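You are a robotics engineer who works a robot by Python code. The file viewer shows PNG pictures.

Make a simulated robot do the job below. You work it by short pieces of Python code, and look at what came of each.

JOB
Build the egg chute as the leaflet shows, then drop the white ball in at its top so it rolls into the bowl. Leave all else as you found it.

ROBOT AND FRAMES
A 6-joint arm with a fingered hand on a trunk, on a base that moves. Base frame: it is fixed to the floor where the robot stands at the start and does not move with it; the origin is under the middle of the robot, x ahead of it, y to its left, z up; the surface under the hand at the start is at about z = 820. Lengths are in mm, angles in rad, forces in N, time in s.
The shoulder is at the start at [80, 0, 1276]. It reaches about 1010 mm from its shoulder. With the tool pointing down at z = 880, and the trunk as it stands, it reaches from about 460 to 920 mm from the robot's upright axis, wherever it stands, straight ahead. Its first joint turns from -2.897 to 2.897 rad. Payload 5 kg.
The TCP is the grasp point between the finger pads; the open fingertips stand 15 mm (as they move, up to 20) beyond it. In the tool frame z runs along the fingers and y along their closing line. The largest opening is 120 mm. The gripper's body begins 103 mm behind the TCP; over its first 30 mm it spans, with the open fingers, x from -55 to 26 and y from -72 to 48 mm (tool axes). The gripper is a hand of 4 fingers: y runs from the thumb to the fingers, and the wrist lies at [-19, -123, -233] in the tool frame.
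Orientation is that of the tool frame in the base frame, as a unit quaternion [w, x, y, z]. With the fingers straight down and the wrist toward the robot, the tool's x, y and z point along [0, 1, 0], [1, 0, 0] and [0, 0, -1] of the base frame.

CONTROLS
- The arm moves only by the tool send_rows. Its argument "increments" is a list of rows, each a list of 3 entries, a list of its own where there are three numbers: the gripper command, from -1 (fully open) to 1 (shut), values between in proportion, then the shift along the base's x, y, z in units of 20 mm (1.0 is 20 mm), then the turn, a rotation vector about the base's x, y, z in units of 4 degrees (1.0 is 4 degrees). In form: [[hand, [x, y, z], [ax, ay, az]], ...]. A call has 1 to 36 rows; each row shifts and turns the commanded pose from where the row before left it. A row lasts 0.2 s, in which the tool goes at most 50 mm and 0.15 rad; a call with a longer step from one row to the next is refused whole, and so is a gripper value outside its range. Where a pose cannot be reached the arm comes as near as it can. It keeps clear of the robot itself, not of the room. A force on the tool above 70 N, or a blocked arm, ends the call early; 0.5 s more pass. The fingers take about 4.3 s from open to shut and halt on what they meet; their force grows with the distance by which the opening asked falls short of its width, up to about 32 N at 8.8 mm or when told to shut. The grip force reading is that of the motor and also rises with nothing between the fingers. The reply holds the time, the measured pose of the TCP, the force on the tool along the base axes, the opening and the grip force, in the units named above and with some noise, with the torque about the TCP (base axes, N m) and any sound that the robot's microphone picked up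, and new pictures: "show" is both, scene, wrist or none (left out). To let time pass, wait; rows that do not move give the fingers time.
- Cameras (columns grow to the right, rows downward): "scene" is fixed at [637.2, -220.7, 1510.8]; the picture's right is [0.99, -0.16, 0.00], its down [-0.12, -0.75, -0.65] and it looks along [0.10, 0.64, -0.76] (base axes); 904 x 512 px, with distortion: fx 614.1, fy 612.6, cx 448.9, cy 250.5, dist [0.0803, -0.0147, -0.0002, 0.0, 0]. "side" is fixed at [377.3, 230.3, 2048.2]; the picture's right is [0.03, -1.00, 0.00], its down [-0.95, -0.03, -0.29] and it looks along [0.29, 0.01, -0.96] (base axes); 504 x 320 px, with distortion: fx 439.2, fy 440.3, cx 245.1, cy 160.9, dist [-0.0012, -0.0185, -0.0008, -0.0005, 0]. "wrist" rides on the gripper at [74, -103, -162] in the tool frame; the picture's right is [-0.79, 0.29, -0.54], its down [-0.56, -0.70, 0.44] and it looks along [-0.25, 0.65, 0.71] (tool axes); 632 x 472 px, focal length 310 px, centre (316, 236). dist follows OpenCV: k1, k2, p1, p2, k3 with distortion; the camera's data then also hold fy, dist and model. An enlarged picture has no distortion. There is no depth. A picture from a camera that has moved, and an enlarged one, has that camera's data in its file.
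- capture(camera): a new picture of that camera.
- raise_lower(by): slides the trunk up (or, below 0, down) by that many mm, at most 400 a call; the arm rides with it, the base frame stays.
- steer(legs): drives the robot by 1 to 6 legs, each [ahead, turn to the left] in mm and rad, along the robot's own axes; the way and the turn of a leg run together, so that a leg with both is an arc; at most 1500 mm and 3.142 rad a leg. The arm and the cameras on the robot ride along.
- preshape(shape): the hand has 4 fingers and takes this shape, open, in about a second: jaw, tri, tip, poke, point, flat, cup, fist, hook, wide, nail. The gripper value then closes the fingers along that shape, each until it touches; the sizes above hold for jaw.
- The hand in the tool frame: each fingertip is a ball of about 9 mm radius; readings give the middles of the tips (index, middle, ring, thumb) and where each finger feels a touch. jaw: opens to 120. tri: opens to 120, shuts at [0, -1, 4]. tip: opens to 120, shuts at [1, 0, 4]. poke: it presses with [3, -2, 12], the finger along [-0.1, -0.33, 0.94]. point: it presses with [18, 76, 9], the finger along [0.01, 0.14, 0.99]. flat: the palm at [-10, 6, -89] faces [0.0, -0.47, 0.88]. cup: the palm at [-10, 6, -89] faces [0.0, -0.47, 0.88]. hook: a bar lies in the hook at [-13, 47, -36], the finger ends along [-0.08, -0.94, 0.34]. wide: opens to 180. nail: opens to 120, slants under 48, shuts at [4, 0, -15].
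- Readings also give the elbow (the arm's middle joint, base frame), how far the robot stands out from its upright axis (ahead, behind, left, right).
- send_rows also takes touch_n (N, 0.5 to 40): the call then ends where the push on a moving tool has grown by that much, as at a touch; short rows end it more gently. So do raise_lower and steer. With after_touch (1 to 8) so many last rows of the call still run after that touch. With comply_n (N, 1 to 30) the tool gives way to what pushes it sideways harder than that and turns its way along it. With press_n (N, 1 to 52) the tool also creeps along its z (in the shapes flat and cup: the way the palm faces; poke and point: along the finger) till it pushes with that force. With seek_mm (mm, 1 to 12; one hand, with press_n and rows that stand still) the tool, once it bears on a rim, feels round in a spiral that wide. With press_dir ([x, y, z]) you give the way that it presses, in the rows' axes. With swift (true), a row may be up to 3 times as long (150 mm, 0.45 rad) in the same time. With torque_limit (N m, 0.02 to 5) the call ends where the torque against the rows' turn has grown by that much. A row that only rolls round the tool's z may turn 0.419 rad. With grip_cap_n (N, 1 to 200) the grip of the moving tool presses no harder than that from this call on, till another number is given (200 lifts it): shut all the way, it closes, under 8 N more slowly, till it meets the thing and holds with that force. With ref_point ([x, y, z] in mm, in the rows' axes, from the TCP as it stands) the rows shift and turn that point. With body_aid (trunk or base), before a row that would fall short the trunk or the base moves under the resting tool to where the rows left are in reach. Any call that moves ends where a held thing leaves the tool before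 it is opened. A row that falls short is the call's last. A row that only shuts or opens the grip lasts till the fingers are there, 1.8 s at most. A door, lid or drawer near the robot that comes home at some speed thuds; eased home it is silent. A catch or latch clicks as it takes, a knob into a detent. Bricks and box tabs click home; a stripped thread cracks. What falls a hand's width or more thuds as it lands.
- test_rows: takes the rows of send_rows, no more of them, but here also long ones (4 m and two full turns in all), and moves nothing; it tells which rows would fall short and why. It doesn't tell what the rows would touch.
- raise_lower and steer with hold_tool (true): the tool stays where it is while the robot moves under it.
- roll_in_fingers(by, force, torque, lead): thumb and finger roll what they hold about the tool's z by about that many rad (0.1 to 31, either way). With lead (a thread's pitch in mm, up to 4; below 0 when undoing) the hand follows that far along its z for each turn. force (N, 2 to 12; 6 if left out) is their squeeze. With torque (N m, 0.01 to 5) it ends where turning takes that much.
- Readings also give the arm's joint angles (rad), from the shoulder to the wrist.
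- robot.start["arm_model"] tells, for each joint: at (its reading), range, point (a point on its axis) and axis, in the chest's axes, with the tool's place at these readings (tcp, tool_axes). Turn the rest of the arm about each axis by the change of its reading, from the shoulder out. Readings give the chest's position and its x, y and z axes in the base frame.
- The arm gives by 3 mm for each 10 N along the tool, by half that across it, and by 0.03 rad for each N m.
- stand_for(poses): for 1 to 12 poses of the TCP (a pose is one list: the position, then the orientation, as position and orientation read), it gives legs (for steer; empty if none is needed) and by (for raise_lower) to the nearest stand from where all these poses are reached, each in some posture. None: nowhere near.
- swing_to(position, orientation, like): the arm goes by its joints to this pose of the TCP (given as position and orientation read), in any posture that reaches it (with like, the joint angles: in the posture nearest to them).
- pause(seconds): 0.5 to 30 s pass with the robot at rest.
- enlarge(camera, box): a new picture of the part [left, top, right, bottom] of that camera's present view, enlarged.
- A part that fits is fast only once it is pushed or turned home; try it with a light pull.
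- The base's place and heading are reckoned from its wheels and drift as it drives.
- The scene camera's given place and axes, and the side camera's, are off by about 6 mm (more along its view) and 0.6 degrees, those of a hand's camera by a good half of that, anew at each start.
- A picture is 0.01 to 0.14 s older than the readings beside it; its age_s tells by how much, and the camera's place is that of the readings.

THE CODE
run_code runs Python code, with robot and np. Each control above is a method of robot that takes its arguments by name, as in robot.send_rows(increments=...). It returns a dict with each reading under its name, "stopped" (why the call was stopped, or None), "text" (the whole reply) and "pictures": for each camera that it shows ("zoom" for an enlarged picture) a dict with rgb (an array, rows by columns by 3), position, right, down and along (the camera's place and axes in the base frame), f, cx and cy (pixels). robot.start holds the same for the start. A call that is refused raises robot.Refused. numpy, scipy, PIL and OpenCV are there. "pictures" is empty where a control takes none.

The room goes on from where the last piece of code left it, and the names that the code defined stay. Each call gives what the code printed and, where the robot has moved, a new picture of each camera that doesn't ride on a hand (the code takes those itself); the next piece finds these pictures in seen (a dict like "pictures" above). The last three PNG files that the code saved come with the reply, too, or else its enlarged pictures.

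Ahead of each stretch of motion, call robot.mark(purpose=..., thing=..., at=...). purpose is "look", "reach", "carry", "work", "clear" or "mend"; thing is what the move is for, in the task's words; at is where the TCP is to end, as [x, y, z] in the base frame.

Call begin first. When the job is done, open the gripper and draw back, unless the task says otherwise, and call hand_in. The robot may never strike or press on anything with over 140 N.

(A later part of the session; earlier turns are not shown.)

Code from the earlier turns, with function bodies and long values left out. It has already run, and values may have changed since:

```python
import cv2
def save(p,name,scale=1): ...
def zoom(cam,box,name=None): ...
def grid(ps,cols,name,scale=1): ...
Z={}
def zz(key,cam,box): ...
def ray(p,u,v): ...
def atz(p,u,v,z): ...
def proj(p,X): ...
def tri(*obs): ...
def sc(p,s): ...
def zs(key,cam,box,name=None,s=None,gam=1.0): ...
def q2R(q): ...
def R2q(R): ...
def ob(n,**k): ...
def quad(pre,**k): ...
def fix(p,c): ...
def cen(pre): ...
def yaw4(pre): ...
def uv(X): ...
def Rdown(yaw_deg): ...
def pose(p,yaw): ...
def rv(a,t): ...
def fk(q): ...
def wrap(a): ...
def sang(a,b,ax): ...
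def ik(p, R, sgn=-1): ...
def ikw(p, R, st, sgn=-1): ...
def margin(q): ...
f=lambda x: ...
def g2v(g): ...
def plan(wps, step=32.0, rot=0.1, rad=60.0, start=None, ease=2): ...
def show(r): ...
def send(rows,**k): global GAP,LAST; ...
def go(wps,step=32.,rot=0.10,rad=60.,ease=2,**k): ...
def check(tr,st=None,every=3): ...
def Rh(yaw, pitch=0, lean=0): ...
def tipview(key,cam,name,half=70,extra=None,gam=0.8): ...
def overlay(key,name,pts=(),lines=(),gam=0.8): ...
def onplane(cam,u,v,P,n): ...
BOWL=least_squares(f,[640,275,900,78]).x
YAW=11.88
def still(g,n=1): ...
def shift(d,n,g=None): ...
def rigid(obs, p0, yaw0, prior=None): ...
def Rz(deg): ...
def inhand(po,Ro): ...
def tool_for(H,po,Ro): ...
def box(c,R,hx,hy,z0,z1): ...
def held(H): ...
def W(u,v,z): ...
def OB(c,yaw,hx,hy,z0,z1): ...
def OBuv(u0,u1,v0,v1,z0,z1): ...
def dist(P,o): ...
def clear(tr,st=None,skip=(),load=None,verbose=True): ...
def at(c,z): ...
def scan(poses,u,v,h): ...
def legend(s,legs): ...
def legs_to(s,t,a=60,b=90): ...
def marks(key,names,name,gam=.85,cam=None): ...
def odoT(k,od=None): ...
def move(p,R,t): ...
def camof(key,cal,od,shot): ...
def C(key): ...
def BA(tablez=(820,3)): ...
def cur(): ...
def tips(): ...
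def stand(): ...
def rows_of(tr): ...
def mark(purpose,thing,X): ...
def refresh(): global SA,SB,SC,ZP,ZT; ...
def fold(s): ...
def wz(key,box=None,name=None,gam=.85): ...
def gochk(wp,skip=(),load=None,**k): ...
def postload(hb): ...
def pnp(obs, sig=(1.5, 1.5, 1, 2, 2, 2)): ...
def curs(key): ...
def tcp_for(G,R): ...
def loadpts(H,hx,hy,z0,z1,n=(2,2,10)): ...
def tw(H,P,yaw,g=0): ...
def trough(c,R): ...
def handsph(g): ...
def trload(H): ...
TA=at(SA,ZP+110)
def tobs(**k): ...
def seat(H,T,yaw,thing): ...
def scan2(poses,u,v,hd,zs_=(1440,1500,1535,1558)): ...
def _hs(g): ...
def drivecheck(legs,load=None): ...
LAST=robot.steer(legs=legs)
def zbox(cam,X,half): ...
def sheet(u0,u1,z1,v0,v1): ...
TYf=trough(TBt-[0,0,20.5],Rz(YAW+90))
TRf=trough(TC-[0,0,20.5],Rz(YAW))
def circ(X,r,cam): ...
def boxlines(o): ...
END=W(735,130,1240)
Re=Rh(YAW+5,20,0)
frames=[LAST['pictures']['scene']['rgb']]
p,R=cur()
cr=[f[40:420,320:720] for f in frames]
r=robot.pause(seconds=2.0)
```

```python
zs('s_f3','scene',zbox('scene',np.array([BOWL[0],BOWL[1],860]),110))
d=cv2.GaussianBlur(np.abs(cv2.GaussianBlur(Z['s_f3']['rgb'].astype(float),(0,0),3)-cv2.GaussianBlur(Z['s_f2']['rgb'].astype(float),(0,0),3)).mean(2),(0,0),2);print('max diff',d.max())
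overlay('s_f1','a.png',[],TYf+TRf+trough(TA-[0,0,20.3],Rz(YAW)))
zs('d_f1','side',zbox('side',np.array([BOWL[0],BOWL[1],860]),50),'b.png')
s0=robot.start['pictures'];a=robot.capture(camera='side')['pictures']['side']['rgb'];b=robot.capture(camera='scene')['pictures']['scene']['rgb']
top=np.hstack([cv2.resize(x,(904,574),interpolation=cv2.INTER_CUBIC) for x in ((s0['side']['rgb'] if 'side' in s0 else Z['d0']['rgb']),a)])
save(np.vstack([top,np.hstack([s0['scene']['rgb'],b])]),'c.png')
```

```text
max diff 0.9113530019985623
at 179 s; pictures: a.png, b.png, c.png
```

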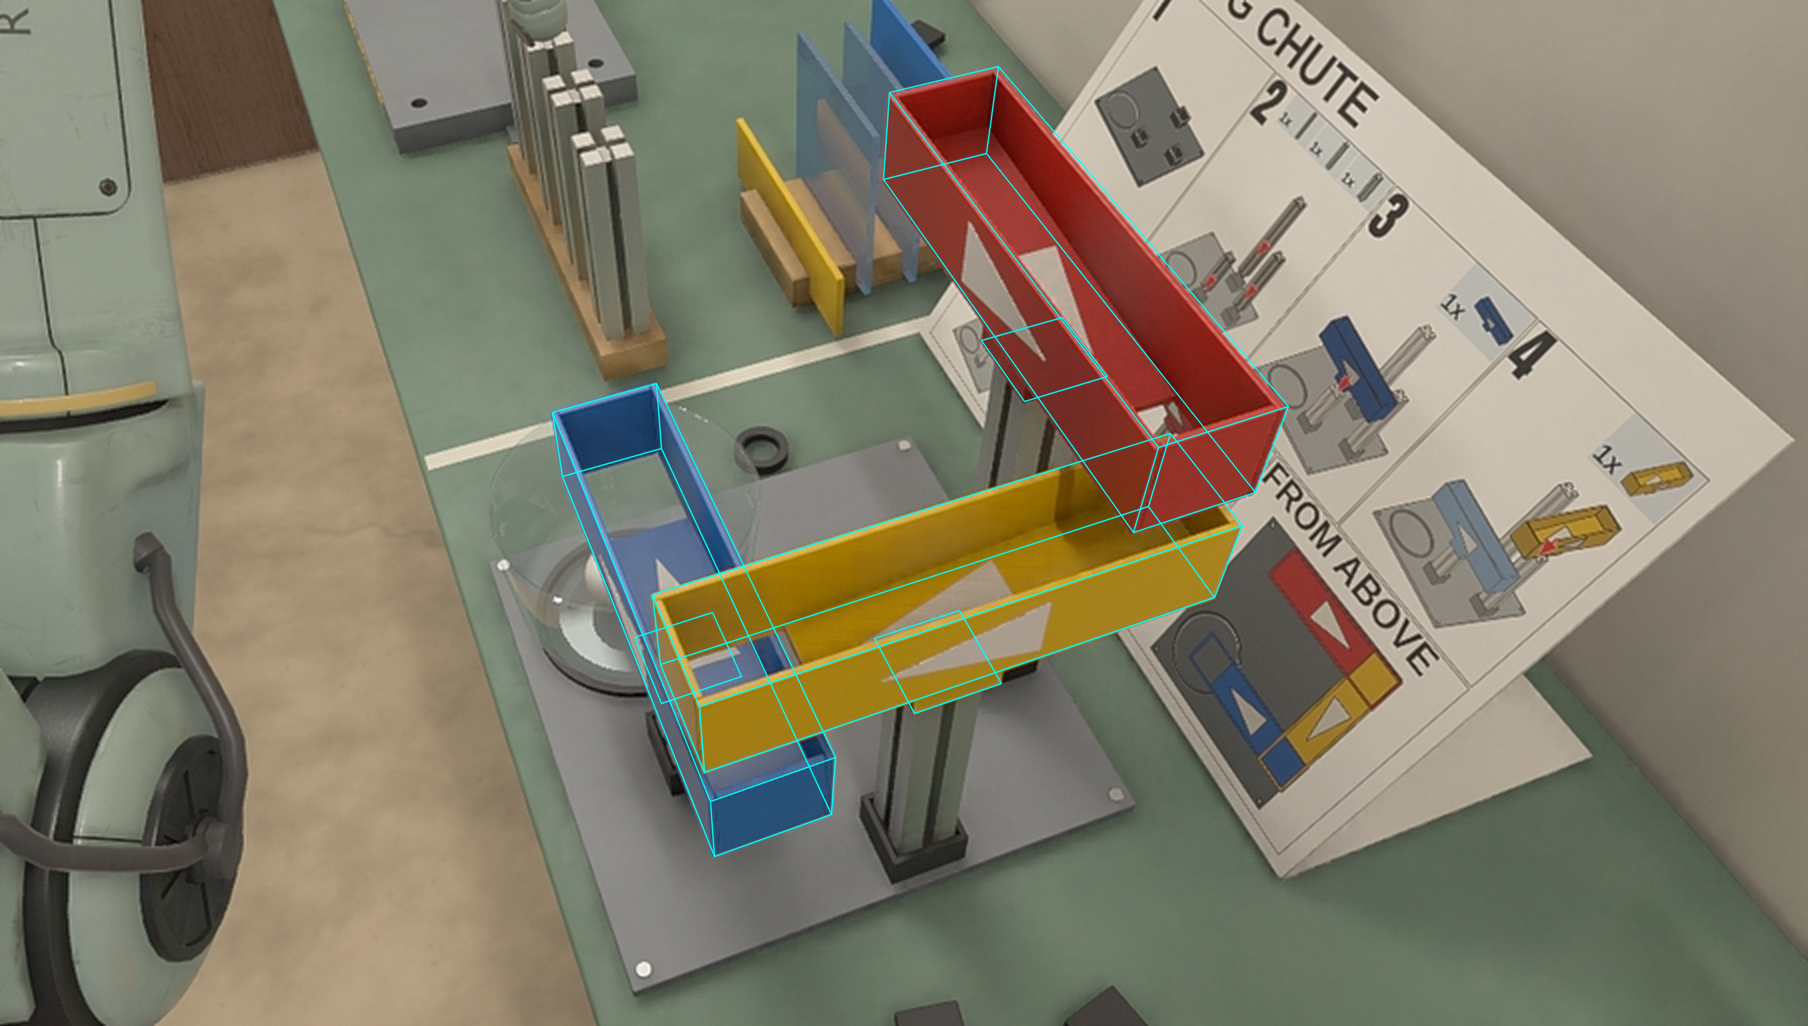

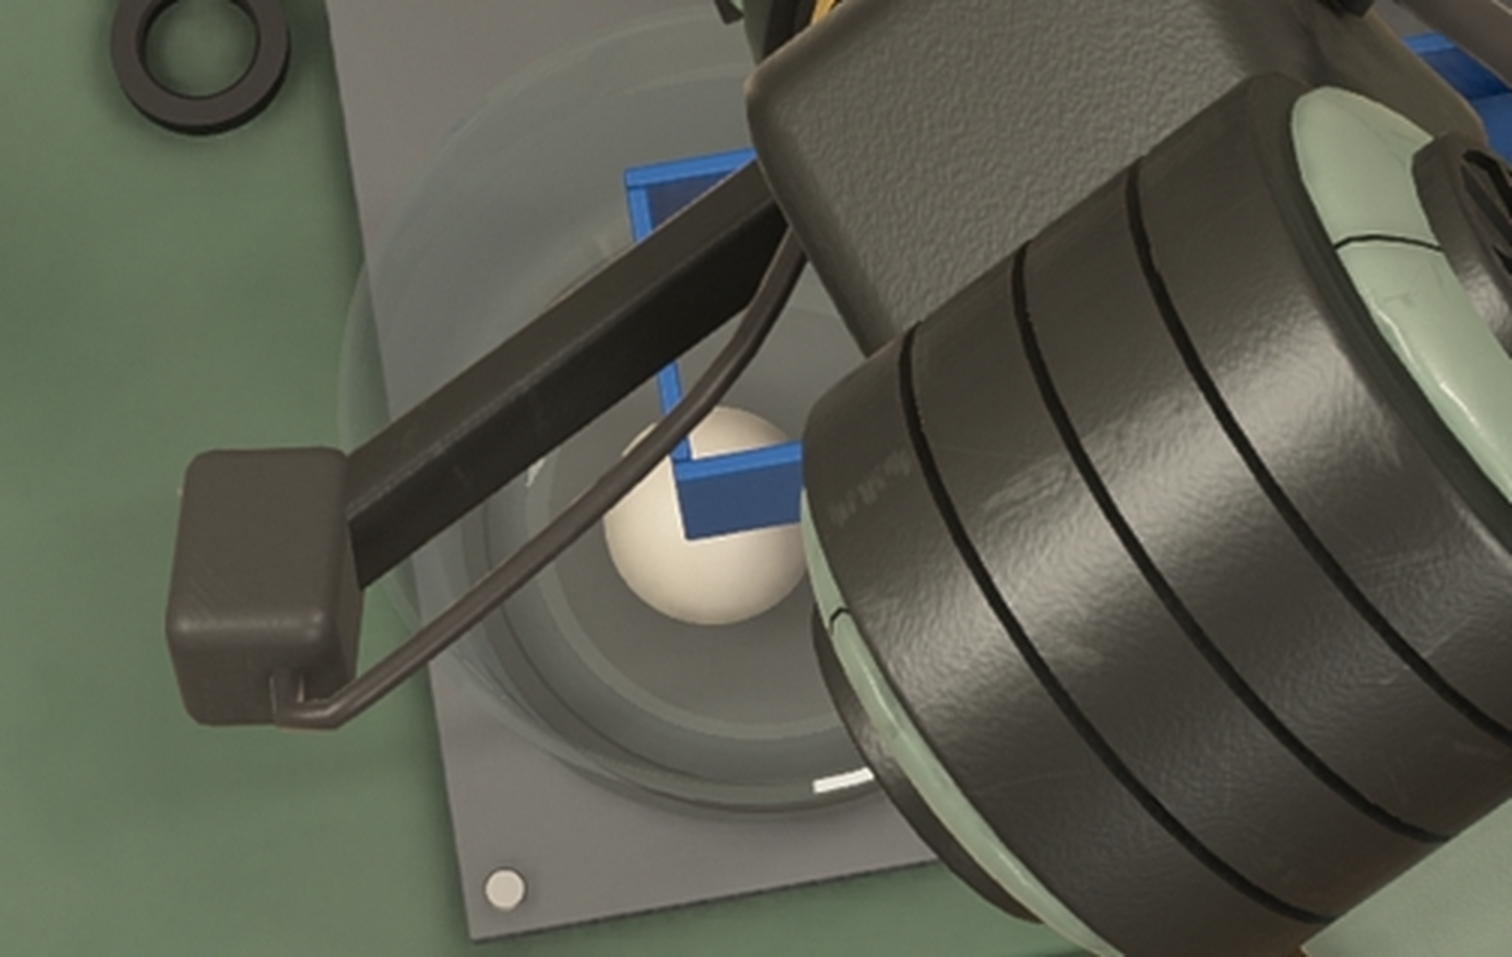

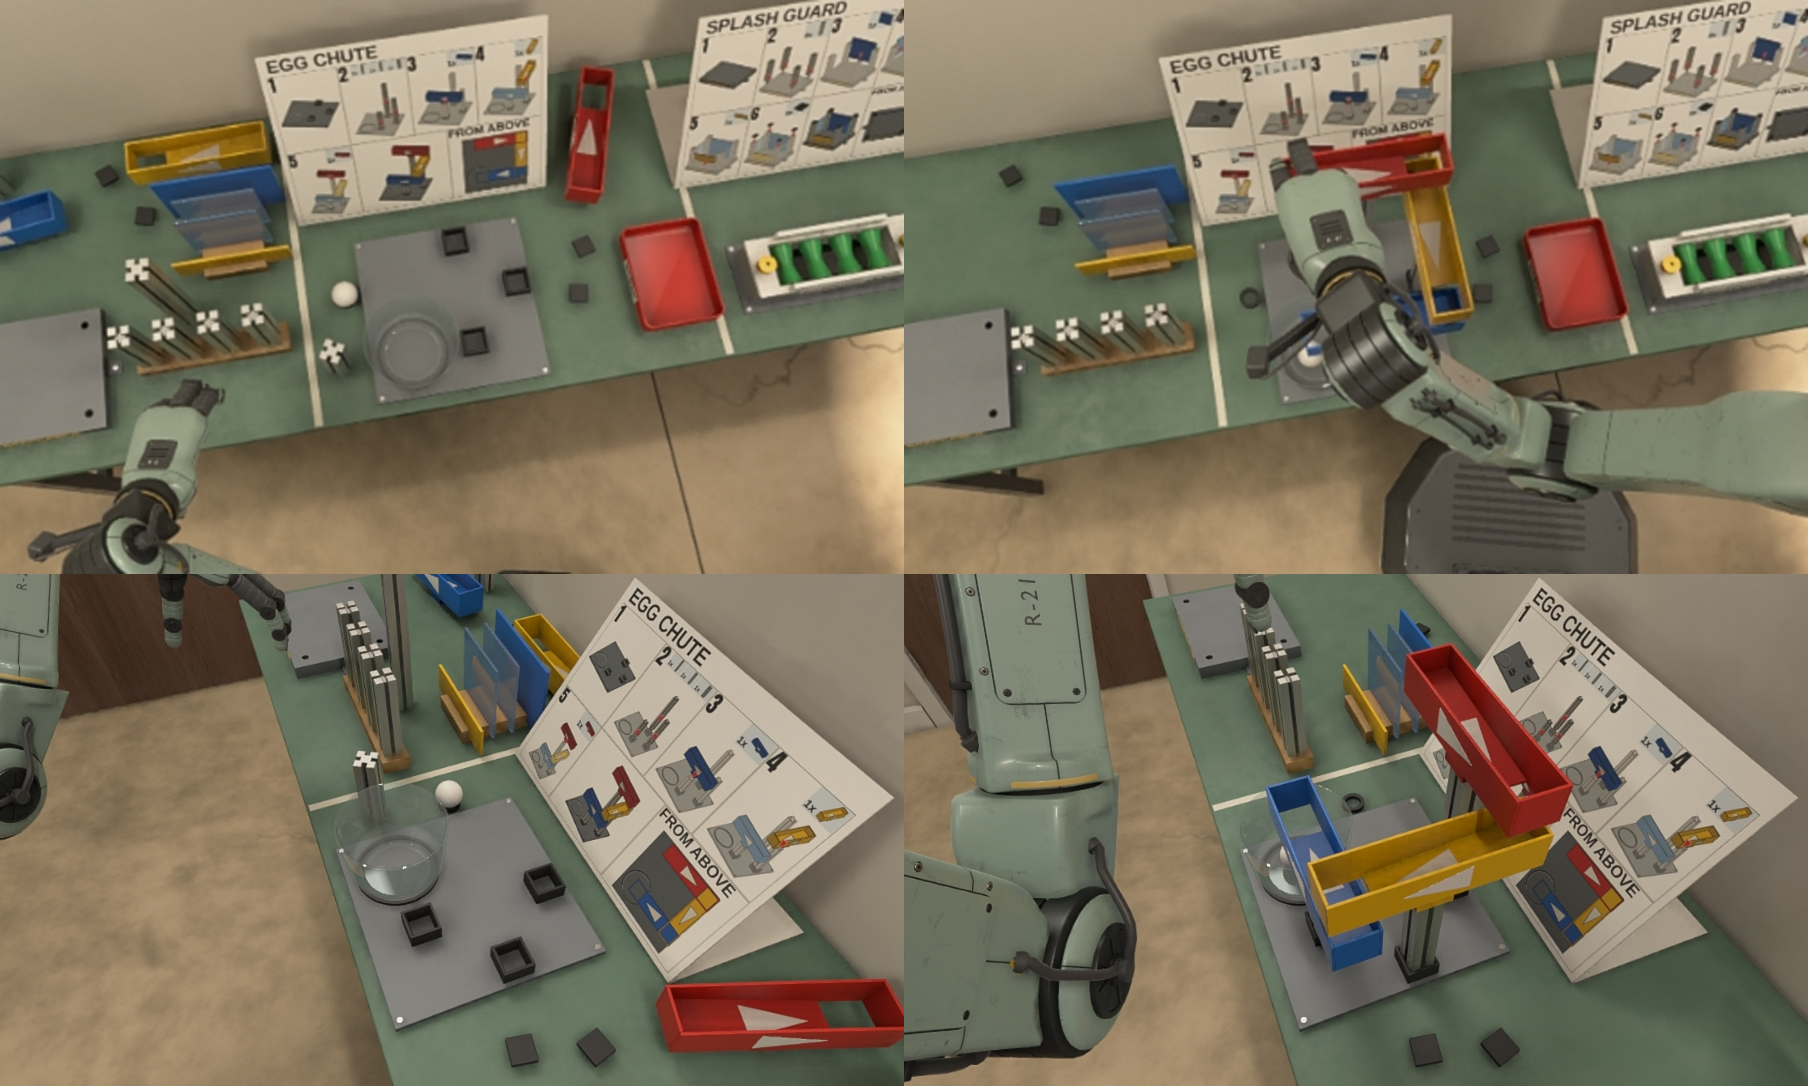

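Request:
hand_in()

```text
Handed in.
```

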